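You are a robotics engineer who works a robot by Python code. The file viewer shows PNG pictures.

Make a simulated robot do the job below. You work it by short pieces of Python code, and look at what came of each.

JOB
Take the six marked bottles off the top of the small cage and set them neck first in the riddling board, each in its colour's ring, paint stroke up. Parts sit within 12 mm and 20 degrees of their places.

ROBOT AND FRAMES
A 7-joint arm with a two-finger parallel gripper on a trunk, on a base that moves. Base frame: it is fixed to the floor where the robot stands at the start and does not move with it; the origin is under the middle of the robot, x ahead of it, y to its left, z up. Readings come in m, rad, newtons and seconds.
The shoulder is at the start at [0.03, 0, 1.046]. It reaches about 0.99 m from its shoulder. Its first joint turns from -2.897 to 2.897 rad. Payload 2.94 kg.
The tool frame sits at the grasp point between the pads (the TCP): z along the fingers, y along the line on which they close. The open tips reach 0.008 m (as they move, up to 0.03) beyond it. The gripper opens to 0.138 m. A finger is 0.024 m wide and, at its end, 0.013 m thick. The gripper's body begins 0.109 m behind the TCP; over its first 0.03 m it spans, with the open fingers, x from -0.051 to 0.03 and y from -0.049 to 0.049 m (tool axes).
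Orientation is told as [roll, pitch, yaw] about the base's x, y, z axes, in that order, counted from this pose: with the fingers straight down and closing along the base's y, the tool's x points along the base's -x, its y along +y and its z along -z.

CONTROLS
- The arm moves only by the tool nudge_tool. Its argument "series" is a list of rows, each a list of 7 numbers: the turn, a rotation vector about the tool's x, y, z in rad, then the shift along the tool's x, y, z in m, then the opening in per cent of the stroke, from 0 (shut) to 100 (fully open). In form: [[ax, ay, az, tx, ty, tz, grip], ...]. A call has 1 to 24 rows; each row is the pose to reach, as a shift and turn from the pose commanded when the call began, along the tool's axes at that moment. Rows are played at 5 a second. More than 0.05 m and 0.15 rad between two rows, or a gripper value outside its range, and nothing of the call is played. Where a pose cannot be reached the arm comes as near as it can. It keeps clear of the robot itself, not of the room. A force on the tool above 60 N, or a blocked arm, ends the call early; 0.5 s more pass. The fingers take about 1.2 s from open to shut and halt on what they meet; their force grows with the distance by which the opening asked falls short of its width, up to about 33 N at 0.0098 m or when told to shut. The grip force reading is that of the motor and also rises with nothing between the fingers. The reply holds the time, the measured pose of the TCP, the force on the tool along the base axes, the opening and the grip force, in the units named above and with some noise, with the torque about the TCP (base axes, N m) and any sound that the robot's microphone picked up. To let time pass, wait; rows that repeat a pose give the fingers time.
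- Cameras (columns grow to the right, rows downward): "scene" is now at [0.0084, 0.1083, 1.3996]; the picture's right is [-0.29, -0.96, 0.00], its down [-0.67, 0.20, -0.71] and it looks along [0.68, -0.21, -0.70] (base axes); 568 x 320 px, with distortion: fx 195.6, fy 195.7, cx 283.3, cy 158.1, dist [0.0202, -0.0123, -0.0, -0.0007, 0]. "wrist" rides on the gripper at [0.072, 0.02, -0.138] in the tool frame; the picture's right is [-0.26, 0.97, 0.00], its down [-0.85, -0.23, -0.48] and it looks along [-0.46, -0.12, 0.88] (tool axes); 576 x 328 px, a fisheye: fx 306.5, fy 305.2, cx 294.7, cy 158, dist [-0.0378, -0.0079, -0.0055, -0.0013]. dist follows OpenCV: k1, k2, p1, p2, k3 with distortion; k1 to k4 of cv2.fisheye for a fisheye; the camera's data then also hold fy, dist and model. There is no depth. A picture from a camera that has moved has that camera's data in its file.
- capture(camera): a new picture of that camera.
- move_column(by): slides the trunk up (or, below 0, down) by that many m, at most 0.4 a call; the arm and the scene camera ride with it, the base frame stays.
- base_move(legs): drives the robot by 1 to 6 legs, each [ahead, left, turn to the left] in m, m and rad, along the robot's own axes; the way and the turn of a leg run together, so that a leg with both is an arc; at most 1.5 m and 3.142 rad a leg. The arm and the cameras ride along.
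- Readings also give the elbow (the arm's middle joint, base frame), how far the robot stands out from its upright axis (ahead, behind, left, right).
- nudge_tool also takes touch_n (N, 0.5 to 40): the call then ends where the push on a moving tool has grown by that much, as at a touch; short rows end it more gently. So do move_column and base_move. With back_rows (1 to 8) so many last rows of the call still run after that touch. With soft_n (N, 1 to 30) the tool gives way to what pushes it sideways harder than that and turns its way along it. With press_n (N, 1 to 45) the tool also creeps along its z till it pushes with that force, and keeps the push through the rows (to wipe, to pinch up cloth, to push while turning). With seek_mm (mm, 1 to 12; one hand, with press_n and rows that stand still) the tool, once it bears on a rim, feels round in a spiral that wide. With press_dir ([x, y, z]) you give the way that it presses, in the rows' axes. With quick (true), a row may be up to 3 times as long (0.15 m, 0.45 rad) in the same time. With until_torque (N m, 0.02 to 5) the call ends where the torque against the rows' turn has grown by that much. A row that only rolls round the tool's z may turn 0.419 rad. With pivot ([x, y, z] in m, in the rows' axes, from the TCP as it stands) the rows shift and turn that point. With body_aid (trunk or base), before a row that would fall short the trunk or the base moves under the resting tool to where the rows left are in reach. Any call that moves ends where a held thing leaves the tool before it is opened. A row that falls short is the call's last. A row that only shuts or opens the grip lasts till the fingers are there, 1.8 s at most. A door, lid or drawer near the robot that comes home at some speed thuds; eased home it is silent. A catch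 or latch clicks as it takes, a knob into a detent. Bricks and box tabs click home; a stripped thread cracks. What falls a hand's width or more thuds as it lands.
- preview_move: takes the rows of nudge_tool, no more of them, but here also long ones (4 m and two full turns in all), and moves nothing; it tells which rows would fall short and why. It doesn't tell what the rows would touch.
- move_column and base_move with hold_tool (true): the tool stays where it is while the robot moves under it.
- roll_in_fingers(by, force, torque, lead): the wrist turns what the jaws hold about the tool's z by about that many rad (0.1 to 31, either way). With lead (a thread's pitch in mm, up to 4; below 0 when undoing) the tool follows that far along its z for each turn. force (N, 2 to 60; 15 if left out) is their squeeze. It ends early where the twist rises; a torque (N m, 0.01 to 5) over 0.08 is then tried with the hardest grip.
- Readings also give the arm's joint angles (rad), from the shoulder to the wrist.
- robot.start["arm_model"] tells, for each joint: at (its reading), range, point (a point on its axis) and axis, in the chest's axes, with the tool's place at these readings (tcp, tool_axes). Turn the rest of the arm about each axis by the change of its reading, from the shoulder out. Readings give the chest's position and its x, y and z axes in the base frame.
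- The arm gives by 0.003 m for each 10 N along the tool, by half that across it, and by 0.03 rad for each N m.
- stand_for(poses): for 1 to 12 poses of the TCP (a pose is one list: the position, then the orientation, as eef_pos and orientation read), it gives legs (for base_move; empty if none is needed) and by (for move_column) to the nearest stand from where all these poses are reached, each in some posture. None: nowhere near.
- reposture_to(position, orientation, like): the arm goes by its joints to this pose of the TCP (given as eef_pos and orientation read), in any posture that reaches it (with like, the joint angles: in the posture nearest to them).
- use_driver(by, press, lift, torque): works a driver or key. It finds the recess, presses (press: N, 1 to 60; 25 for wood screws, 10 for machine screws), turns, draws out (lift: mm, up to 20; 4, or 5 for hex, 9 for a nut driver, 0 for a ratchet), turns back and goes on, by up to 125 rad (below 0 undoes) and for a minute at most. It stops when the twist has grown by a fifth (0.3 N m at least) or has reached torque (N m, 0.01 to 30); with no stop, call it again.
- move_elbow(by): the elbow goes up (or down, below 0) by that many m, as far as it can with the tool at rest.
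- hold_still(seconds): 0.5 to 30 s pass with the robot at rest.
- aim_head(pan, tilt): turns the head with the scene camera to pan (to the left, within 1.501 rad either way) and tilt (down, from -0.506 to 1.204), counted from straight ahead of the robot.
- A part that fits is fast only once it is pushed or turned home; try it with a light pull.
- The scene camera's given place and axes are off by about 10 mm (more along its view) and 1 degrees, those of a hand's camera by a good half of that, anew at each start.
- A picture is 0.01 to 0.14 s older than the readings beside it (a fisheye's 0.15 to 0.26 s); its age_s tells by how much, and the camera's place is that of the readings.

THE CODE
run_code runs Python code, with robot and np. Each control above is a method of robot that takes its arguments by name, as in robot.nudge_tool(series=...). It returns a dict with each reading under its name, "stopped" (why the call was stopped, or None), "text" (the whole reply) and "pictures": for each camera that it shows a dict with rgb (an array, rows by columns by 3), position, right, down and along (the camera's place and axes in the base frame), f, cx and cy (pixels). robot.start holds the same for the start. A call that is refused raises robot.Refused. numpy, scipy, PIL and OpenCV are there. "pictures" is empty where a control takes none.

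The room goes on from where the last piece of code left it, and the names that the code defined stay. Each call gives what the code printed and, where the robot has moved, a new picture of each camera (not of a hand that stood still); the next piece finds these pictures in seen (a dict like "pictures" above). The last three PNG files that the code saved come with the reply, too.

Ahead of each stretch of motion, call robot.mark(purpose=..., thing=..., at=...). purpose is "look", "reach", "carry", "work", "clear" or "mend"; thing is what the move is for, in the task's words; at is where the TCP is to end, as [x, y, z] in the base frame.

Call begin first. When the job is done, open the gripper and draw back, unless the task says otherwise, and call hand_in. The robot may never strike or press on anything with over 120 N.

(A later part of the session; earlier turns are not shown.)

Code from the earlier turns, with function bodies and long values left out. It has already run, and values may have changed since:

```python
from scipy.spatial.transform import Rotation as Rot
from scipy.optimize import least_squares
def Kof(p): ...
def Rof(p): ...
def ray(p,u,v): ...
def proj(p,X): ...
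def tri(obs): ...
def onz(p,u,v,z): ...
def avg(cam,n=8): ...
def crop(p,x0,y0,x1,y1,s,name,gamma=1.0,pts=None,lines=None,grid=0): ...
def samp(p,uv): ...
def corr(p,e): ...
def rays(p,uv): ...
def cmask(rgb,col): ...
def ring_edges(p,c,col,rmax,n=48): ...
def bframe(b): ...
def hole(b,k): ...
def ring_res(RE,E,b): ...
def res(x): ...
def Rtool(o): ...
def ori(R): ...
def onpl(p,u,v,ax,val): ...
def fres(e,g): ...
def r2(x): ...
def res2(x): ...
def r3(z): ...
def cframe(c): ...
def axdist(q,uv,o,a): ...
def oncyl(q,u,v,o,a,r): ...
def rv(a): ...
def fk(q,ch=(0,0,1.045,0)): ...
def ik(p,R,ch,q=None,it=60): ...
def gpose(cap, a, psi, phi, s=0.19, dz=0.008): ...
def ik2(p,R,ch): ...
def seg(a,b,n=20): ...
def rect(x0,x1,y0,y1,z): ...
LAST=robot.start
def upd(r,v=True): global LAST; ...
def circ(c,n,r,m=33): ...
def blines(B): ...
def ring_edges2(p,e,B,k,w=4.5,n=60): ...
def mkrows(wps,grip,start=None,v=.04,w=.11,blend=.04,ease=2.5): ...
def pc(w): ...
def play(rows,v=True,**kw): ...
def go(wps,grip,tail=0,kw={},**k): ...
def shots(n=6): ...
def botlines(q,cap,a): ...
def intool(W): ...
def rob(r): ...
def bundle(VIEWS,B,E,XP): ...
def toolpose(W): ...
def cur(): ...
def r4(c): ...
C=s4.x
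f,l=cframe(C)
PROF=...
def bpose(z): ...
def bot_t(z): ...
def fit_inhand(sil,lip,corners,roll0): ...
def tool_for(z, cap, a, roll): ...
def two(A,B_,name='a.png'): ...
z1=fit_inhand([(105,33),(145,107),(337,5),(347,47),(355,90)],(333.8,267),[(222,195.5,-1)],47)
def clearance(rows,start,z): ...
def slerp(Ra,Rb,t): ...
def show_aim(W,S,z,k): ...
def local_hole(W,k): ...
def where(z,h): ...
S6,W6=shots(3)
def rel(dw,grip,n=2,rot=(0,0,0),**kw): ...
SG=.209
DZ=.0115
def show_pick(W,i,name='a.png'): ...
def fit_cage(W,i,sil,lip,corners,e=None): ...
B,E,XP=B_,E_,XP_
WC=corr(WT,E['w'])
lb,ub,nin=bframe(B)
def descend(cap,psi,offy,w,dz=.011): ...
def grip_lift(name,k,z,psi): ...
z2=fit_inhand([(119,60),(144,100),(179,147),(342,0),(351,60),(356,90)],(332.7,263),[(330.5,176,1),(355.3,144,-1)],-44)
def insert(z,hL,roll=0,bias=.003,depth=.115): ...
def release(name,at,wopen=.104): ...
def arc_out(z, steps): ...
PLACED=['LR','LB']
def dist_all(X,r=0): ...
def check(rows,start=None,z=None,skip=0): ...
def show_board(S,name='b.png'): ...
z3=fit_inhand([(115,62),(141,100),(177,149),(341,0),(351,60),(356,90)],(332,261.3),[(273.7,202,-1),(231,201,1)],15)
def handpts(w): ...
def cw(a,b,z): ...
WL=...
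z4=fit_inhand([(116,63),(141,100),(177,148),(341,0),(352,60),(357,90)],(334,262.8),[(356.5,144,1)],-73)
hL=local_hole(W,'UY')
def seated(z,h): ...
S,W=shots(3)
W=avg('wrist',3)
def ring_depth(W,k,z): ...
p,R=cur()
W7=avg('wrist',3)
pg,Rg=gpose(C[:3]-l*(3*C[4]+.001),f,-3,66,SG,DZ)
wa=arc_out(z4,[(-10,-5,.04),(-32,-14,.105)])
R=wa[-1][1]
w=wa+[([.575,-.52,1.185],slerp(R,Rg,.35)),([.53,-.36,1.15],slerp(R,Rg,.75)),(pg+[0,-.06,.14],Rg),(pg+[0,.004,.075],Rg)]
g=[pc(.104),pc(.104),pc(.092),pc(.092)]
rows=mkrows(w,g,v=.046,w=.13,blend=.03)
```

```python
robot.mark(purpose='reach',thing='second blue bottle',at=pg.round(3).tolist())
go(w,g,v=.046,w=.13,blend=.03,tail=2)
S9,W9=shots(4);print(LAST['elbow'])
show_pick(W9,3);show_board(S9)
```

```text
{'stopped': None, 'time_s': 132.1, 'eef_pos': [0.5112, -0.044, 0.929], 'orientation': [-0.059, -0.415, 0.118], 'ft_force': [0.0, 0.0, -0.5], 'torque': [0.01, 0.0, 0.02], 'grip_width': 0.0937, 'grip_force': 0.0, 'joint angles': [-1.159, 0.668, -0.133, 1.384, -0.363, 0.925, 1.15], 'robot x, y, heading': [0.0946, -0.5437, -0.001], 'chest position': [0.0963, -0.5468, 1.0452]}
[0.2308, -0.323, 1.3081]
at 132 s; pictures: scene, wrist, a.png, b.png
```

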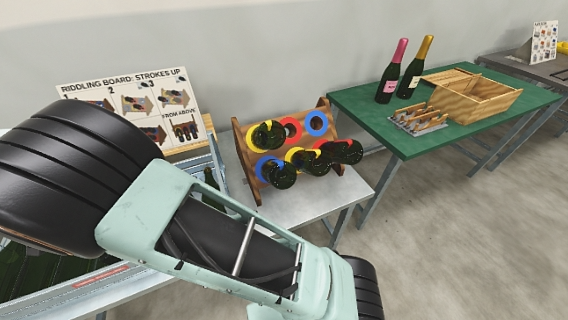

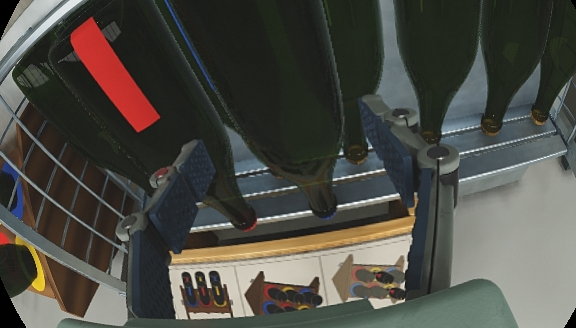

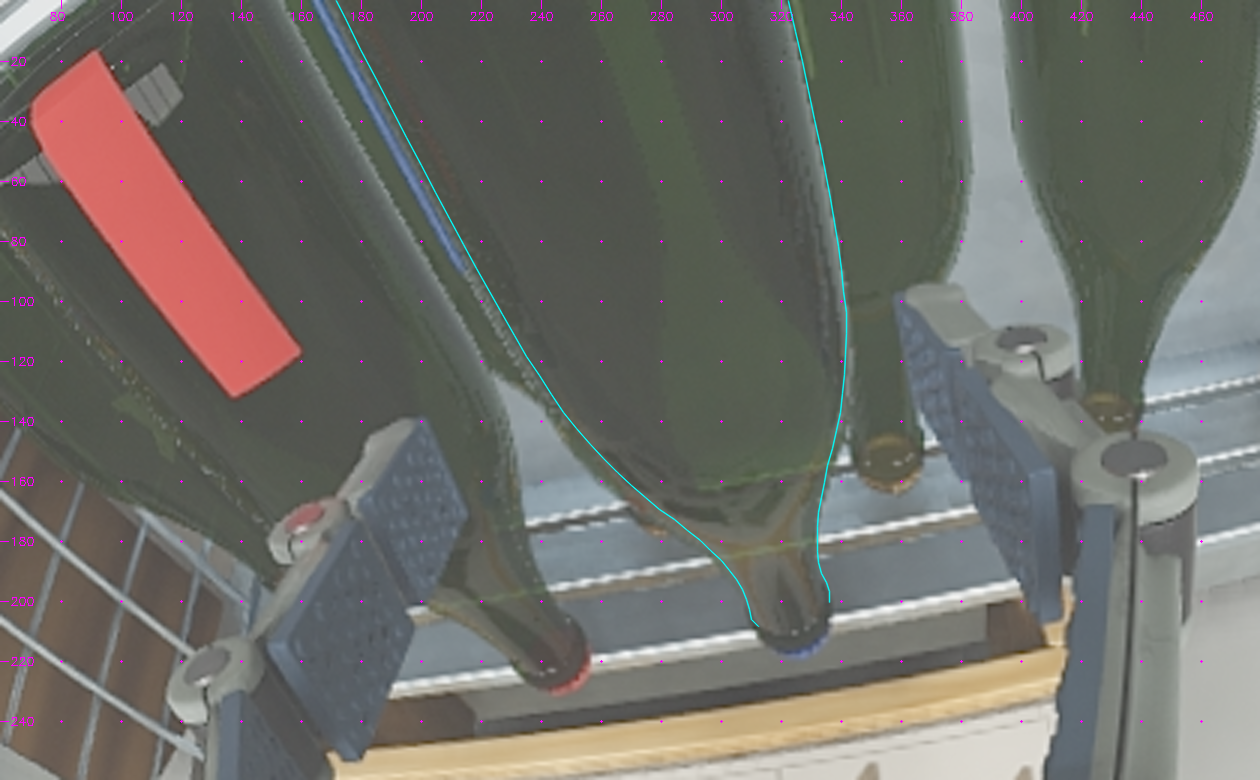

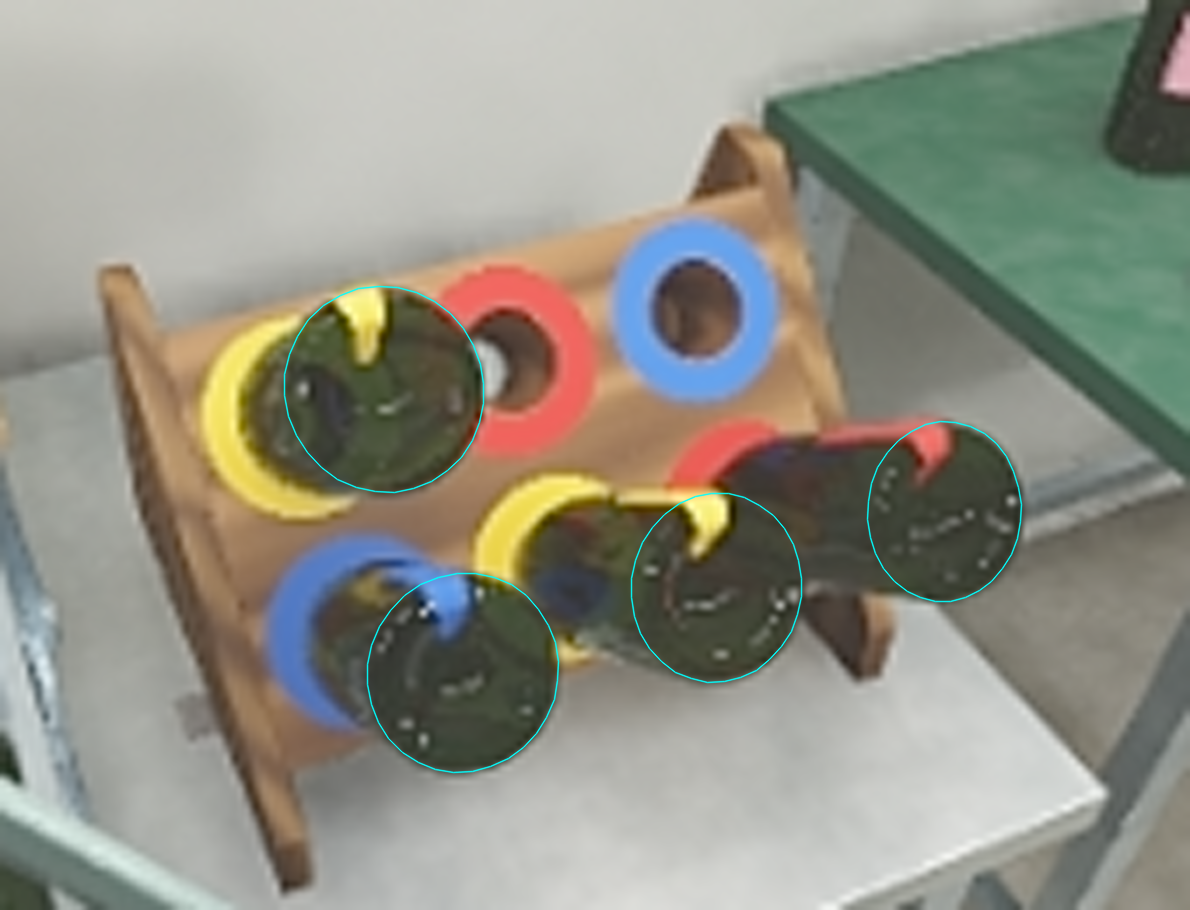

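```python
cap4=fit_cage(W9,3,[(163,0),(196,60),(217,100),(322,0),(326,20),(336,60)],(324,205),[(214.5,88,-1)])
fit_cage(W9,4,[(152,0),(187,60),(209.5,100),(64,80),(94,120)],(243,217.5),[(137.5,132.5,1),(160,117,-1)])
print('B4 stroke edges',[oncyl(corr(WL,E['w']),*u,C[:3]-l*(3*C[4]+.001)+[0,0,.002],f,.0445) for u in[(506,40),(529,53)]])
PHI=66
r=descend(cap4,-3,.0015,.092,dz=.012)
W=avg('wrist',3)
if r['stopped'] is None:
    WG,WL,ok=grip_lift('second blue bottle','UB',np.r_[z2[:5],68],-3)
    crop(WL,80,0,400,300,4,'a.png',gamma=.5,grid=20)
else: crop(W,80,0,400,300,4,'a.png',gamma=.5,grid=20)
```

```text
3 [-0.0043 -0.0016  0.0026 65.108 ] [ 0.7  0.   0.7 -0.  -0.4  0.6 -1.3 -1.6  1.3  0.  -0.6  0.8]
4 [  0.002   -0.0033  -0.0003 -24.3315] [-1.   0.2  0.1 -1.   0.3 -1.  -1.1 -0.1  0.3 -0.5  0.3  0.8  0. ]
B4 stroke edges [(-0.2235, 78.0), (-0.2231, 52.3)]
{'stopped': None, 'time_s': 135.4, 'eef_pos': [0.5091, -0.0462, 0.8585], 'orientation': [-0.059, -0.415, 0.118], 'ft_force': [-0.4, 2.0, 0.3], 'torque': [0.01, -0.01, -0.06], 'grip_width': 0.0934, 'grip_force': 0.0, 'joint angles': [-1.175, 0.752, -0.152, 1.457, -0.386, 0.778, 1.22], 'robot x, y, heading': [0.0946, -0.5437, -0.001], 'chest position': [0.0963, -0.5466, 1.0452]}
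off [-0.0022 -0.0005 -0.0012]
{'stopped': None, 'time_s': 136.4, 'eef_pos': [0.5106, -0.0479, 0.8571], 'orientation': [-0.065, -0.419, 0.122], 'ft_force': [-1.2, -3.0, 0.7], 'torque': [0.03, 0.09, 0.03], 'grip_width': 0.0867, 'grip_force': 32.8, 'joint angles': [-1.182, 0.752, -0.157, 1.461, -0.393, 0.777, 1.225], 'robot x, y, heading': [0.0946, -0.5437, -0.001], 'chest position': [0.0962, -0.5469, 1.0451]}
{'stopped': None, 'time_s': 138.5, 'eef_pos': [0.5109, -0.0442, 0.8924], 'orientation': [-0.064, -0.42, 0.12], 'ft_force': [-0.4, 0.2, -15.7], 'torque': [0.01, 0.15, 0.03], 'grip_width': 0.0867, 'grip_force': 32.2, 'joint angles': [-1.175, 0.705, -0.148, 1.433, -0.379, 0.846, 1.192], 'robot x, y, heading': [0.0946, -0.5437, -0.001], 'chest position': [0.0968, -0.5456, 1.0438]}
load ahead of pads 0.004356659114903177
at 138 s; pictures: scene, wrist, a.png
```

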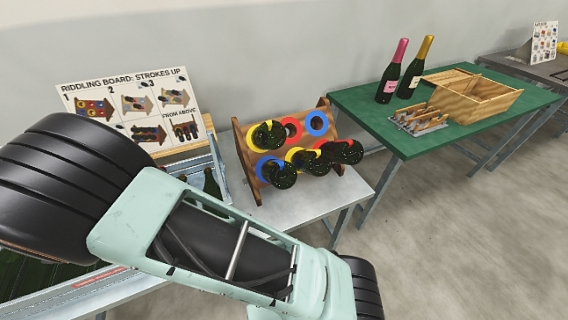

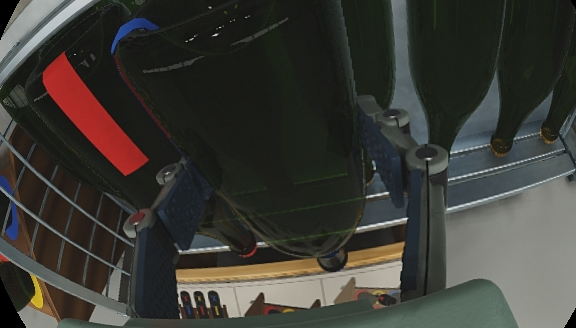

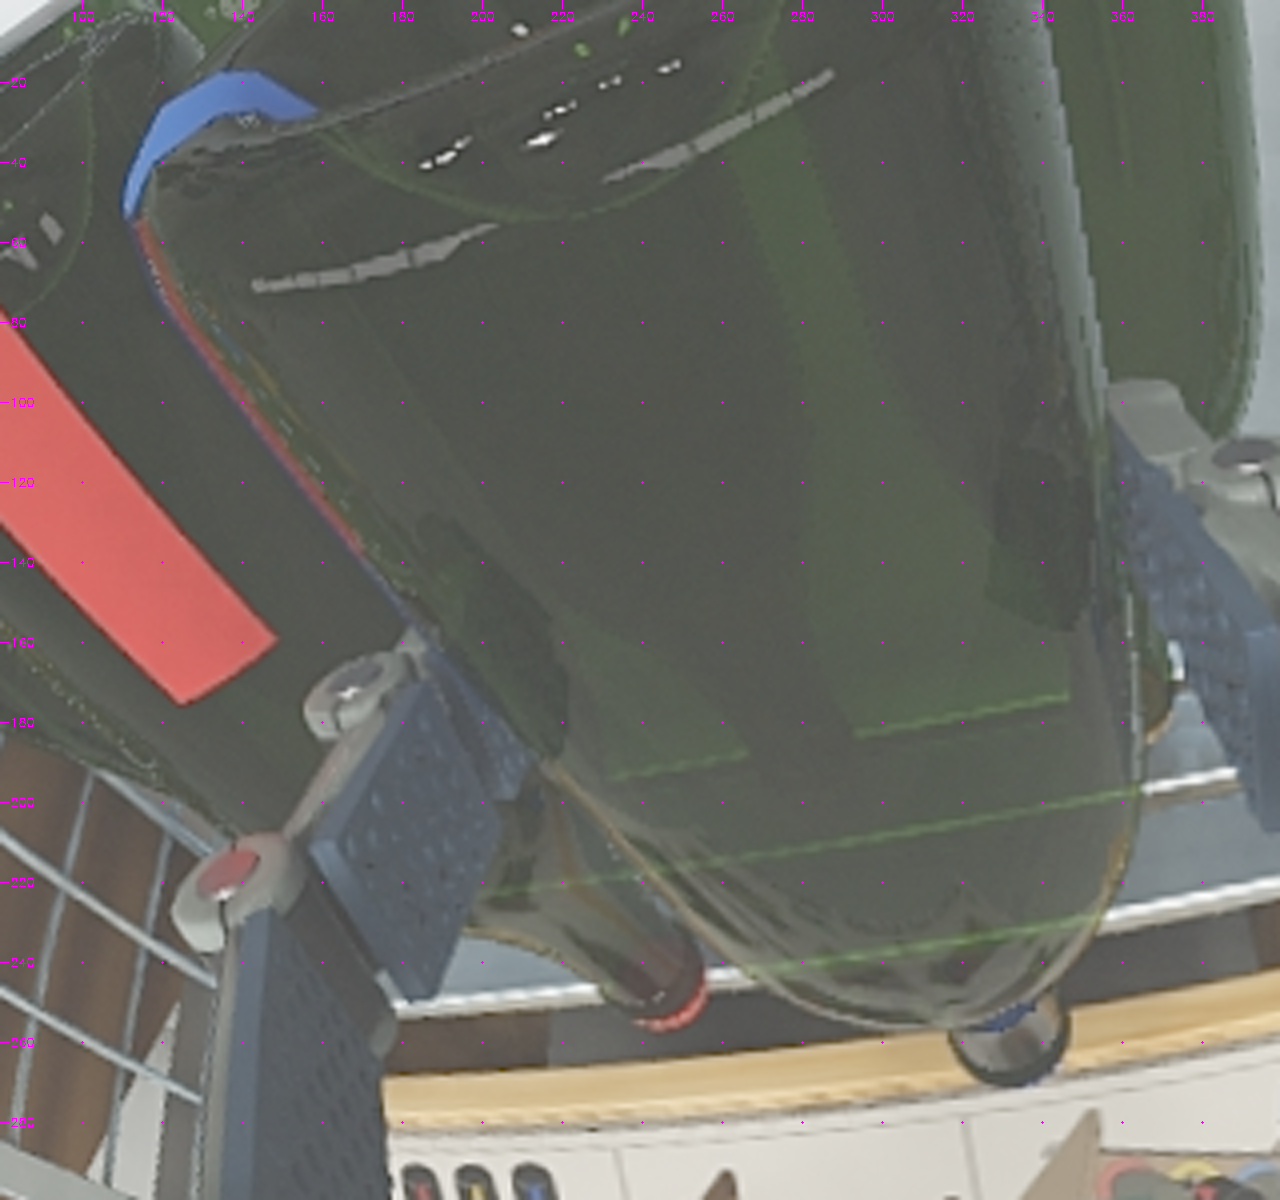

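```python
def fit_inhand2(sil,lip,s0,roll):
    def r(z):
        cap,a,up,lf=bot_t(z);D,s,t=axdist(WC,sil,cap,a)
        return np.r_[z[1]/.01,z[3]/.001,(cap[0]/a[0]-s0)/.0005,(np.abs(D)-np.interp(-s,*PROF.T))/t*306/1.5,proj(WC,cap-a*.008)[0]-lip]
    s=least_squares(r,[np.radians(PHI),0,0,0,.012]);z=s.x;cap,a,up,lf=bot_t(z);sx=cap[0]/a[0];print(np.degrees(z[:2]),sx,(cap-a*sx),s.fun.round(1));return np.r_[z,roll]
z5=fit_inhand2([(120,75),(140,103),(176,148),(341,0),(350,60),(355,90)],(331.5,256.3),.213,68.6)
for z_,u in((z3,(106,38)),(z4,(109.5,42)),(z5,(110,51))):print('base rim s',axdist(WC,[u],*bot_t(z_)[:2])[1])
INCAGE=[4]
pp,Rp=tool_for(z5,hole(B,'UB')-nin*.025,nin,4);p,R=cur();print(pp,ori(Rp))
w1=[(p+[-.005,-.003,.10],R),([.50,-.30,1.16],slerp(R,Rp,.15)),([.51,-.53,1.225],slerp(R,Rp,.4)),([.525,-.72,1.18],slerp(R,Rp,.75)),(pp,Rp)]
rows=mkrows(w1,0,v=.047,w=.135);check(rows,z=z5,skip=2);check(rows[:-3],z=z5,skip=2);print(robot.preview_move(series=rows[:24])['text'])
check(mkrows([(pp+nin*.135,Rp)],pc(.1),start=(pp,Rp)),start=(pp,Rp))
```

```text
[65.5987  0.1806] 0.21300156383986663 [ 0.     -0.001   0.0134] [ 0.3 -1.   0.  -0.2  0.2  0.1  0.4 -0.6 -0.3 -0.  -0. ]
base rim s [-0.3067]
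base rim s [-0.3042]
base rim s [-0.3079]
[ 0.5305 -0.7839  1.0986] [-0.8887  0.4638  0.5306]
23 rows {('hand', 'LR'): (0.0414, 23.0), ('hand', 4): (0.0439, 2.0), ('bottle', 'LR'): (0.0383, 23.0), ('bottle', 'UY'): (0.0465, 16.5), ('bottle', 4): (0.0473, 2.0), ('bottle', 'board'): (-0.0025, 23.0)}
20 rows {('hand', 4): (0.0439, 2.0), ('bottle', 'UY'): (0.0465, 16.5), ('bottle', 4): (0.0473, 2.0), ('bottle', 'board'): (0.0402, 20.0)}
every row is in reach
6 rows {('hand', 'LR'): (0.021, 2.5), ('hand', 'UY'): (0.0239, 6.0)}
at 138 s; pictures: scene, wrist
```

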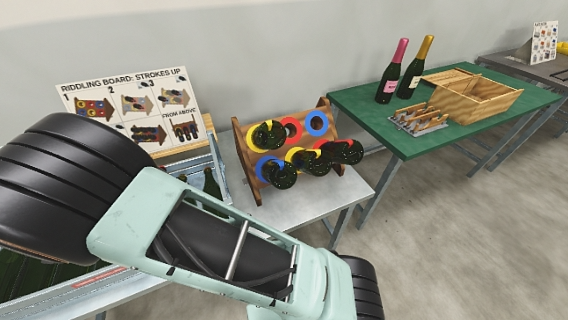

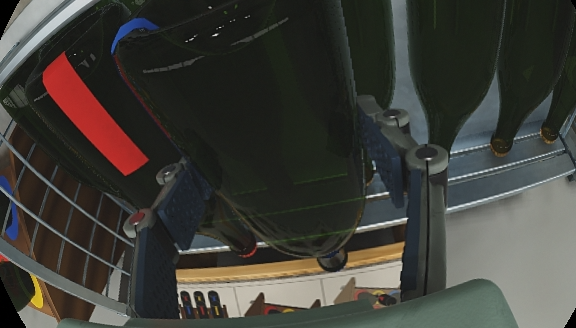

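```python
go(w1,0,v=.047,w=.135,tail=1)
S,W=shots(3);show_aim(W,S,z5,'UB');hL=local_hole(W,'UB');print(LAST['elbow'])
def forearm(p,R):
    ch=(*LAST['chest position'],0);q=np.array(LAST['joint angles']);p0,R0_,_,_=fk(q,ch)
    for t in np.linspace(0,1,30):
        pt=p0+(p-p0)*t;Rt=slerp(R0_,R,t);a,Rq,P,A=fk(q,ch);e=np.r_[pt-a,Rot.from_matrix(Rt@Rq.T).as_rotvec()];q=q+np.linalg.pinv(np.r_[np.cross(A,a-P).T,A.T])@e
    P=fk(q,ch)[2];print(q,P[3],P[5],{k:round(float(v),3) for k,v in dist_all(np.linspace(P[3],P[5],30),.045).items()})
forearm(pp+nin*.135,Rp)
```

```text
{'stopped': None, 'time_s': 143.7, 'eef_pos': [0.5352, -0.786, 1.0958], 'orientation': [-0.884, 0.463, 0.535], 'ft_force': [0.2, 1.0, -15.8], 'torque': [0.11, 0.16, 0.0], 'grip_width': 0.0867, 'grip_force': 32.4, 'joint angles': [-0.567, 0.056, -0.635, 2.072, -1.096, 1.065, -0.225], 'robot x, y, heading': [0.0946, -0.5437, -0.001], 'chest position': [0.0969, -0.5479, 1.0453]}
cap rel hole (left,up,in) [ 0.      0.0001 -0.0205] axis [0.0049 0.     1.    ]
ring offset [0.0004 0.0011] 29 32 0.18
[0.1765, -0.5401, 1.4038]
[-0.4629  0.4712 -0.5925  1.854  -0.9539  0.881  -0.1661] [ 0.3042 -0.4807  1.3532] [ 0.5927 -0.5525  1.1652] {'LR': 0.251, 'LB': 0.154, 'LY': 0.179, 'UY': 0.031, 4: 0.427, 'board': 0.164, 'wall': 0.235}
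at 144 s; pictures: scene, wrist, a.png, b.png, c.png
```

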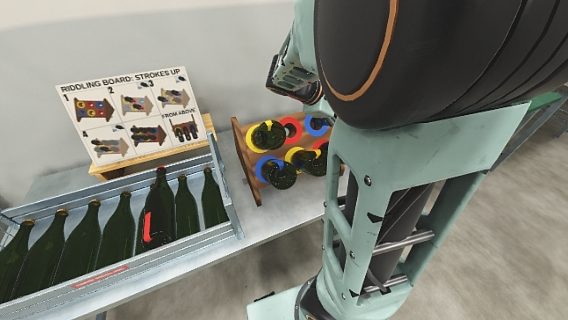

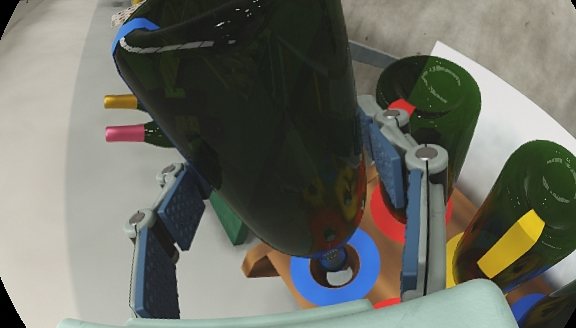

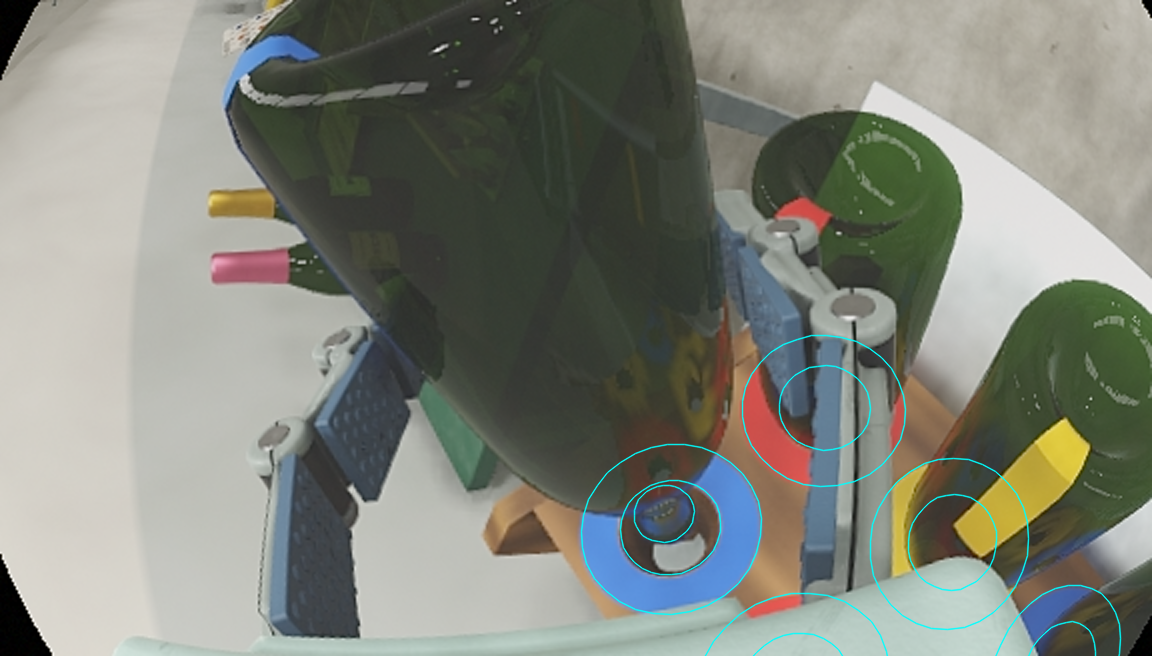

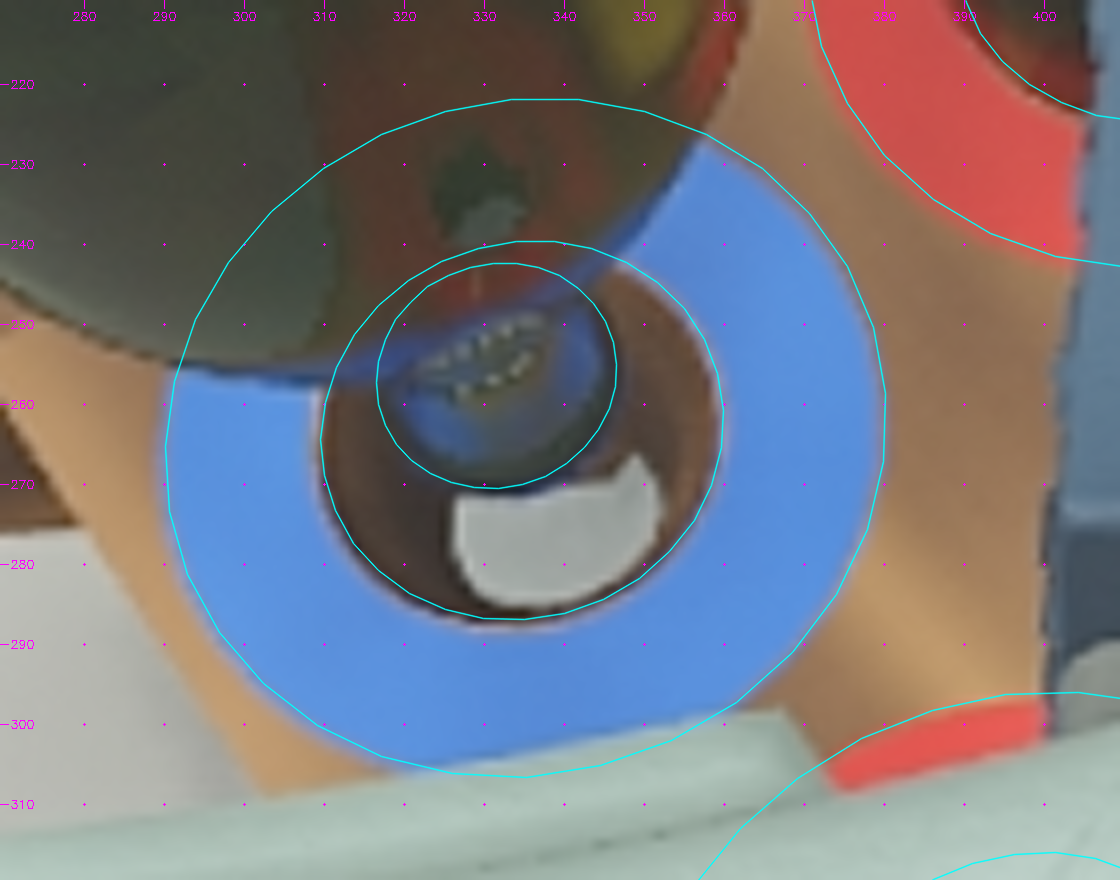

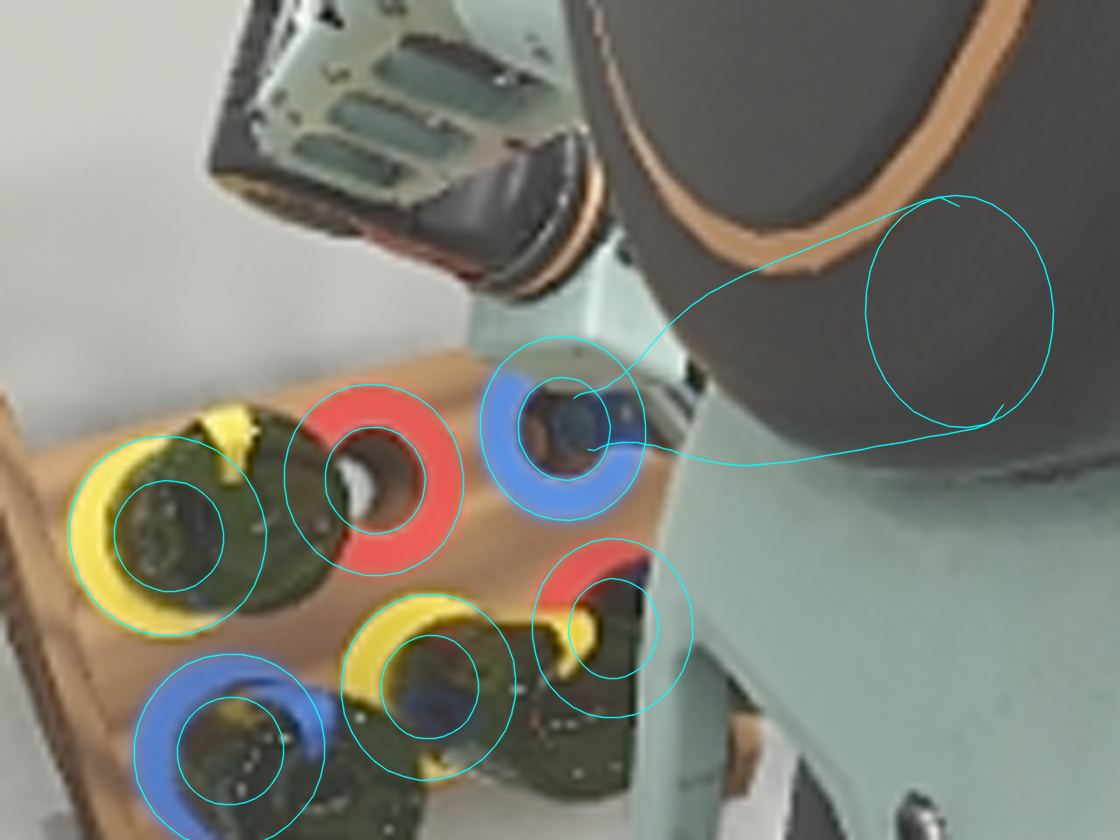

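```python
insert(z5,hL,roll=4,bias=.002)
p,R=cur()
if seated(z5,hL): release('second blue bottle',p-R[:,2]*.1,.104)
S,W=shots(3);crop(W,0,0,576,328,2,'a.png',gamma=.7);show_board(S);print(LAST['elbow'])
```

```text
{'stopped': "stopped in row 17: the force on the tool changed by as much as was asked; the commanded pose now lies on the row's line, as far along as the tool got", 'time_s': 150.0, 'eef_pos': [0.6336, -0.7757, 1.0133], 'orientation': [-0.893, 0.466, 0.526], 'ft_force': [-2.3, 0.5, -12.7], 'torque': [0.1, 0.07, -0.07], 'grip_width': 0.0867, 'grip_force': 32.0, 'joint angles': [-0.485, 0.478, -0.623, 1.854, -0.946, 0.871, -0.173], 'robot x, y, heading': [0.0947, -0.5437, -0.001], 'chest position': [0.0962, -0.5468, 1.046]}
cap [-0.0035 -0.0007  0.1065] axis [-0.0046  0.0015  1.    ] F [  0.7 -11.2   6.4] T [0.0595 0.0148 0.1267]
{'stopped': None, 'time_s': 151.6, 'eef_pos': [0.6344, -0.7753, 1.0125], 'orientation': [-0.895, 0.464, 0.524], 'ft_force': [-0.1, 0.1, 0.2], 'torque': [-0.01, 0.0, 0.0], 'grip_width': 0.1036, 'grip_force': 0.1, 'joint angles': [-0.482, 0.485, -0.621, 1.848, -0.942, 0.869, -0.173], 'robot x, y, heading': [0.0946, -0.5437, -0.001], 'chest position': [0.0955, -0.5475, 1.0466]}
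[0.3065, -0.479, 1.3501]
at 152 s; pictures: scene, wrist, a.png, b.png
```

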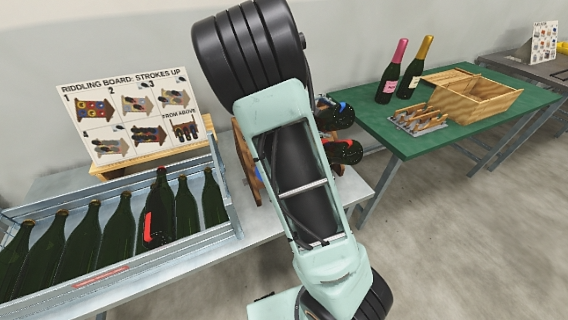

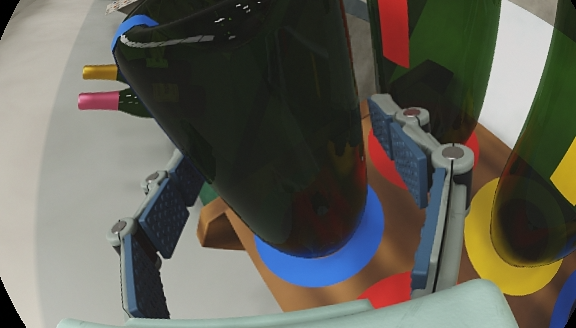

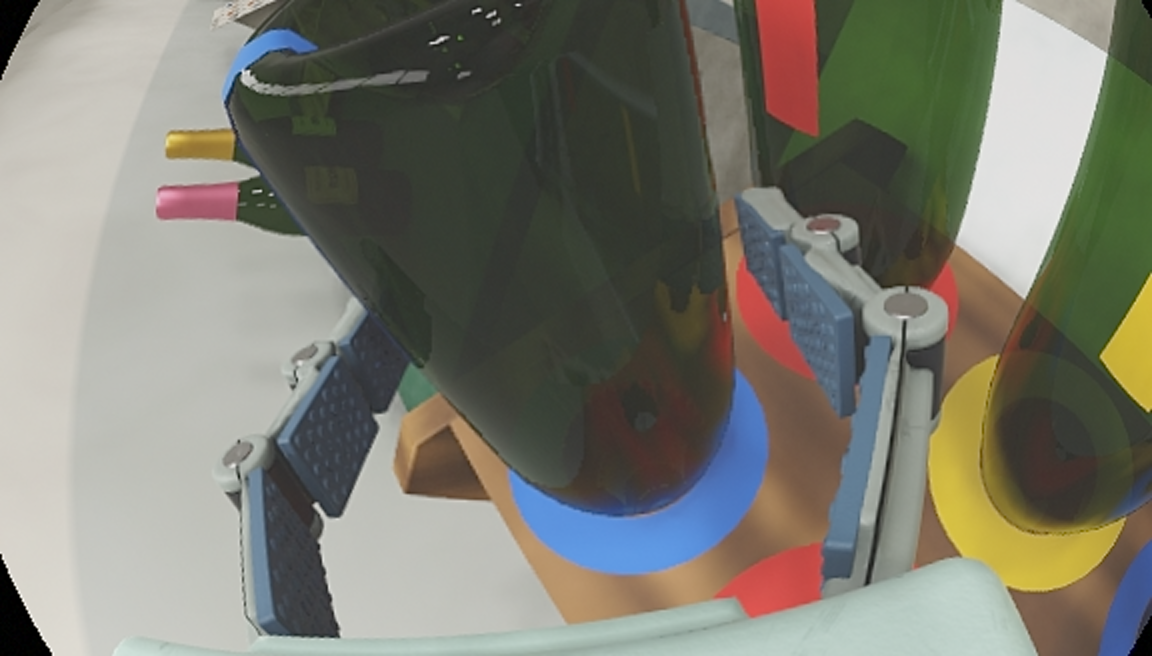

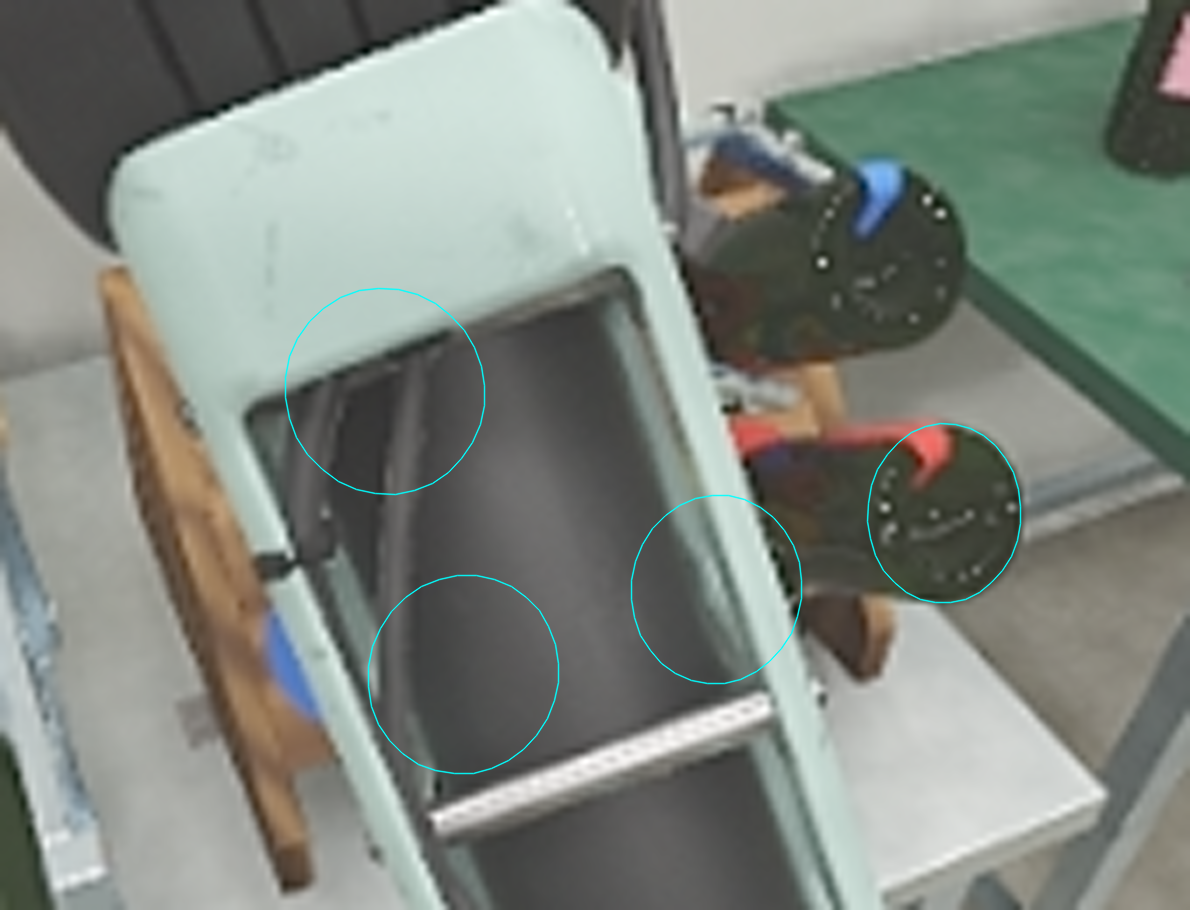

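```python
PLACED.append('UB');PHI=65
pg,Rg=gpose(C[:3]-l*(4*C[4]+.001),f,-6,PHI,SG,DZ)
wa=arc_out(z5,[(12,-3,.04),(34,-8,.105)]);R=wa[-1][1];print([(a,ori(b)) for a,b in wa])
w=wa+[([.595,-.64,1.18],slerp(R,Rg,.35)),([.56,-.45,1.18],slerp(R,Rg,.7)),(pg+[0,-.05,.15],Rg),(pg+[0,.007,.075],Rg)]
g=[pc(.104),pc(.104),pc(.097),pc(.097)]
rows=mkrows(w,g,v=.046,w=.13,blend=.03);check(rows);check(rows,skip=5);print(robot.preview_move(series=rows[:24])['text'])
```

```text
[(array([ 0.631 , -0.7486,  1.0429]), array([-0.7168,  0.3622,  0.4984])), (array([ 0.6364, -0.7342,  1.1117]), array([-0.4154,  0.1883,  0.3786]))]
23 rows {('hand', 'LR'): (0.0199, 0.0), ('hand', 'UY'): (0.0254, 0.0), ('hand', 'UB'): (0.006, 1.5), ('hand', 4): (0.0337, 23.0)}
23 rows {('hand', 'UY'): (0.0416, 9.75), ('hand', 'UB'): (0.0326, 5.0), ('hand', 4): (0.0337, 23.0)}
every row is in reach
at 152 s; pictures: scene, wrist
```

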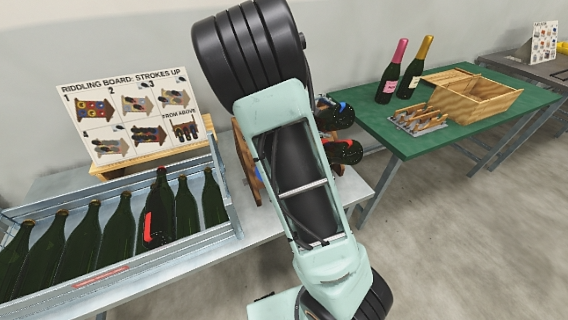

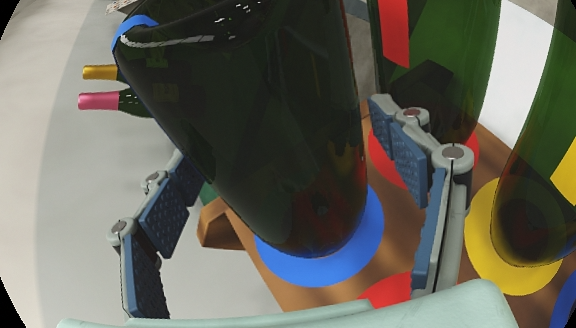

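```python
robot.mark(purpose='reach',thing='second red bottle',at=pg.round(3).tolist())
go(w,pc(.104),v=.046,w=.13,blend=.03,tail=1)
S9,W9=shots(4);print(LAST['elbow'])
show_pick(W9,4);show_board(S9)
```

```text
{'stopped': None, 'time_s': 156.6, 'eef_pos': [0.522, -0.1439, 0.9293], 'orientation': [-0.119, -0.428, 0.146], 'ft_force': [-0.3, 0.6, 0.4], 'torque': [0.02, -0.02, 0.03], 'grip_width': 0.1036, 'grip_force': 0.1, 'joint angles': [-1.0, 0.487, -0.026, 1.698, -0.532, 0.824, 1.199], 'robot x, y, heading': [0.0946, -0.5437, -0.001], 'chest position': [0.0954, -0.5476, 1.0467]}
[0.2331, -0.3803, 1.35]
at 157 s; pictures: scene, wrist, a.png, b.png
```

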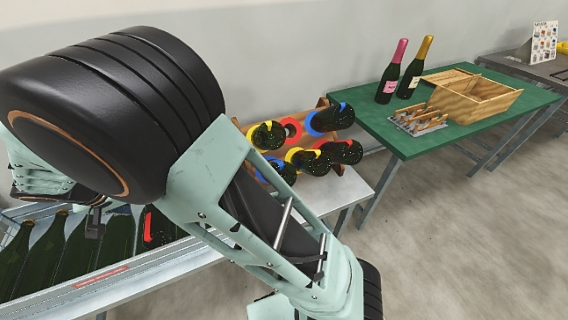

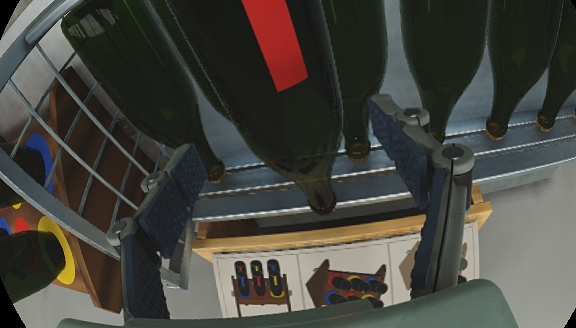

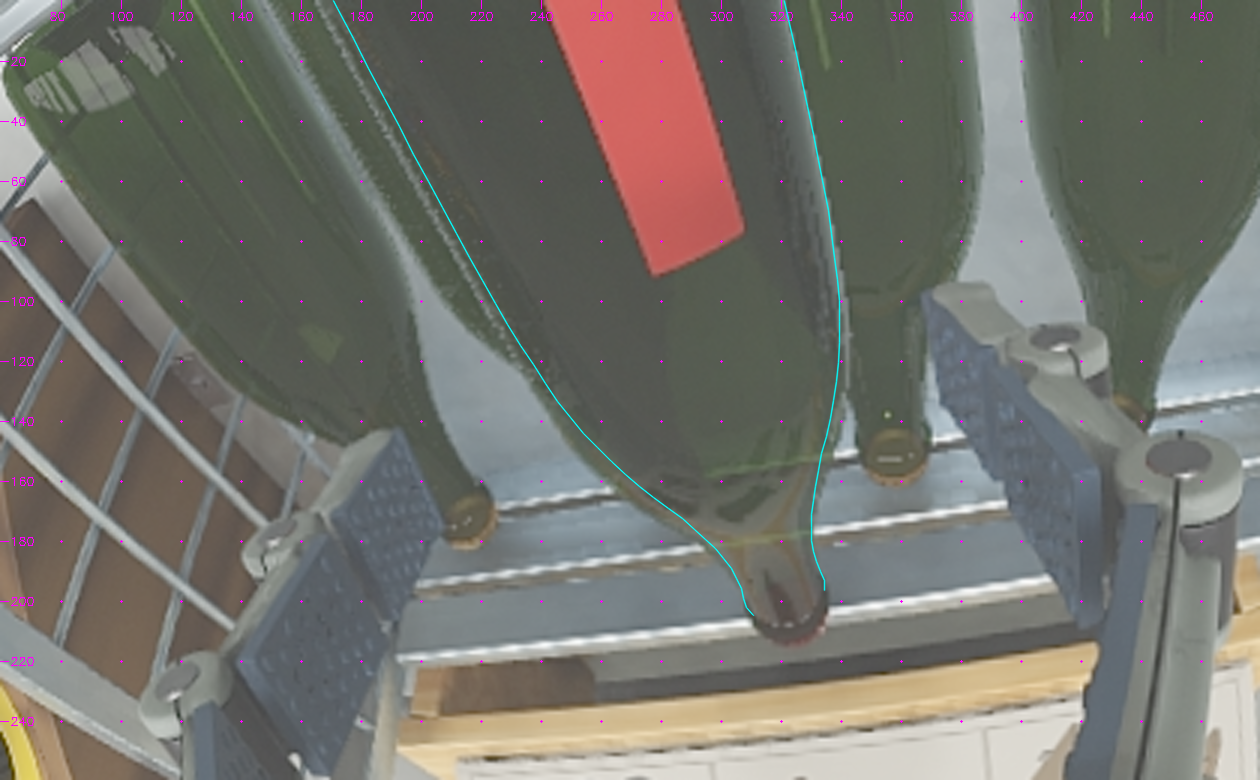

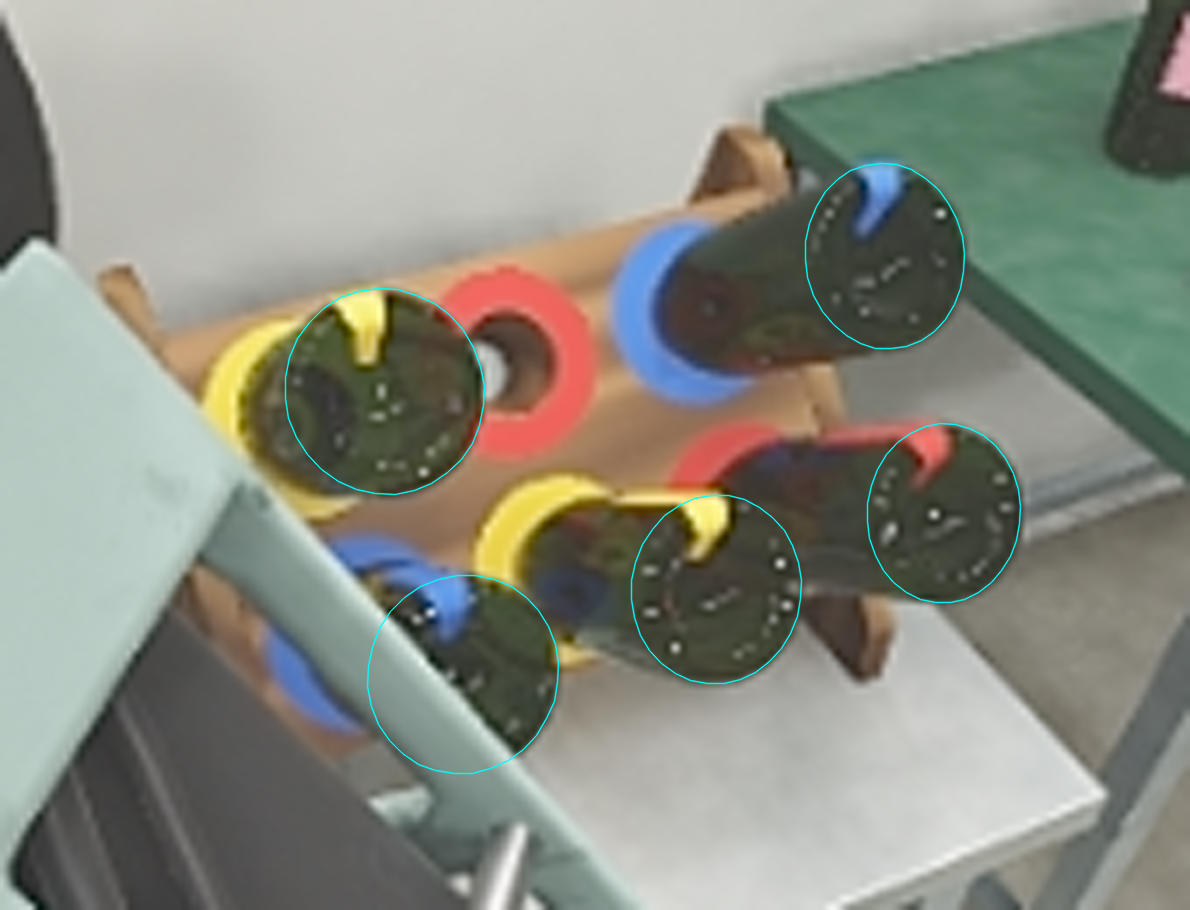

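```python
cap5=fit_cage(W9,4,[(163,0),(196,60),(218,100),(321.5,0),(326,20),(335,60)],(322.7,201.5),[(277.5,92,1),(308,76.5,-1)])
r=descend(cap5,-6,0,.104,dz=.014)
W=avg('wrist',3)
if r['stopped'] is None:
    WG,WL,ok=grip_lift('second red bottle','UR',np.r_[z5[:5],-19],-6)
    crop(WL,80,0,400,300,4,'a.png',gamma=.5,grid=20)
else: crop(W,80,0,400,300,4,'a.png',gamma=.5,grid=20)
```

```text
4 [  0.0016  -0.0011   0.0026 -25.1566] [ 0.7  0.2  0.4  0.3  0.2  0.6 -0.9 -0.7  1.3  0.2 -0.6  0.3  0.8 -0.1]
{'stopped': None, 'time_s': 160.2, 'eef_pos': [0.5245, -0.1526, 0.8578], 'orientation': [-0.114, -0.438, 0.142], 'ft_force': [0.7, -0.4, 0.1], 'torque': [0.03, 0.0, 0.05], 'grip_width': 0.1036, 'grip_force': 0.1, 'joint angles': [-1.033, 0.583, -0.08, 1.785, -0.609, 0.649, 1.319], 'robot x, y, heading': [0.0946, -0.5437, -0.001], 'chest position': [0.0954, -0.5476, 1.0467]}
off [ 0.0005 -0.0022 -0.0009]
{'stopped': None, 'time_s': 161.2, 'eef_pos': [0.5244, -0.1522, 0.8579], 'orientation': [-0.112, -0.438, 0.142], 'ft_force': [0.1, -0.2, 0.0], 'torque': [0.07, -0.02, -0.05], 'grip_width': 0.0867, 'grip_force': 32.6, 'joint angles': [-1.033, 0.581, -0.08, 1.785, -0.609, 0.648, 1.319], 'robot x, y, heading': [0.0946, -0.5437, -0.001], 'chest position': [0.0954, -0.5475, 1.0467]}
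{'stopped': None, 'time_s': 163.2, 'eef_pos': [0.5242, -0.1473, 0.8919], 'orientation': [-0.111, -0.434, 0.144], 'ft_force': [0.2, -0.3, -15.4], 'torque': [0.05, 0.12, -0.02], 'grip_width': 0.0867, 'grip_force': 32.2, 'joint angles': [-1.016, 0.527, -0.052, 1.751, -0.569, 0.73, 1.257], 'robot x, y, heading': [0.0946, -0.5437, -0.001], 'chest position': [0.0965, -0.5457, 1.0455]}
load ahead of pads 0.0020209205256987604
at 163 s; pictures: scene, wrist, a.png
```

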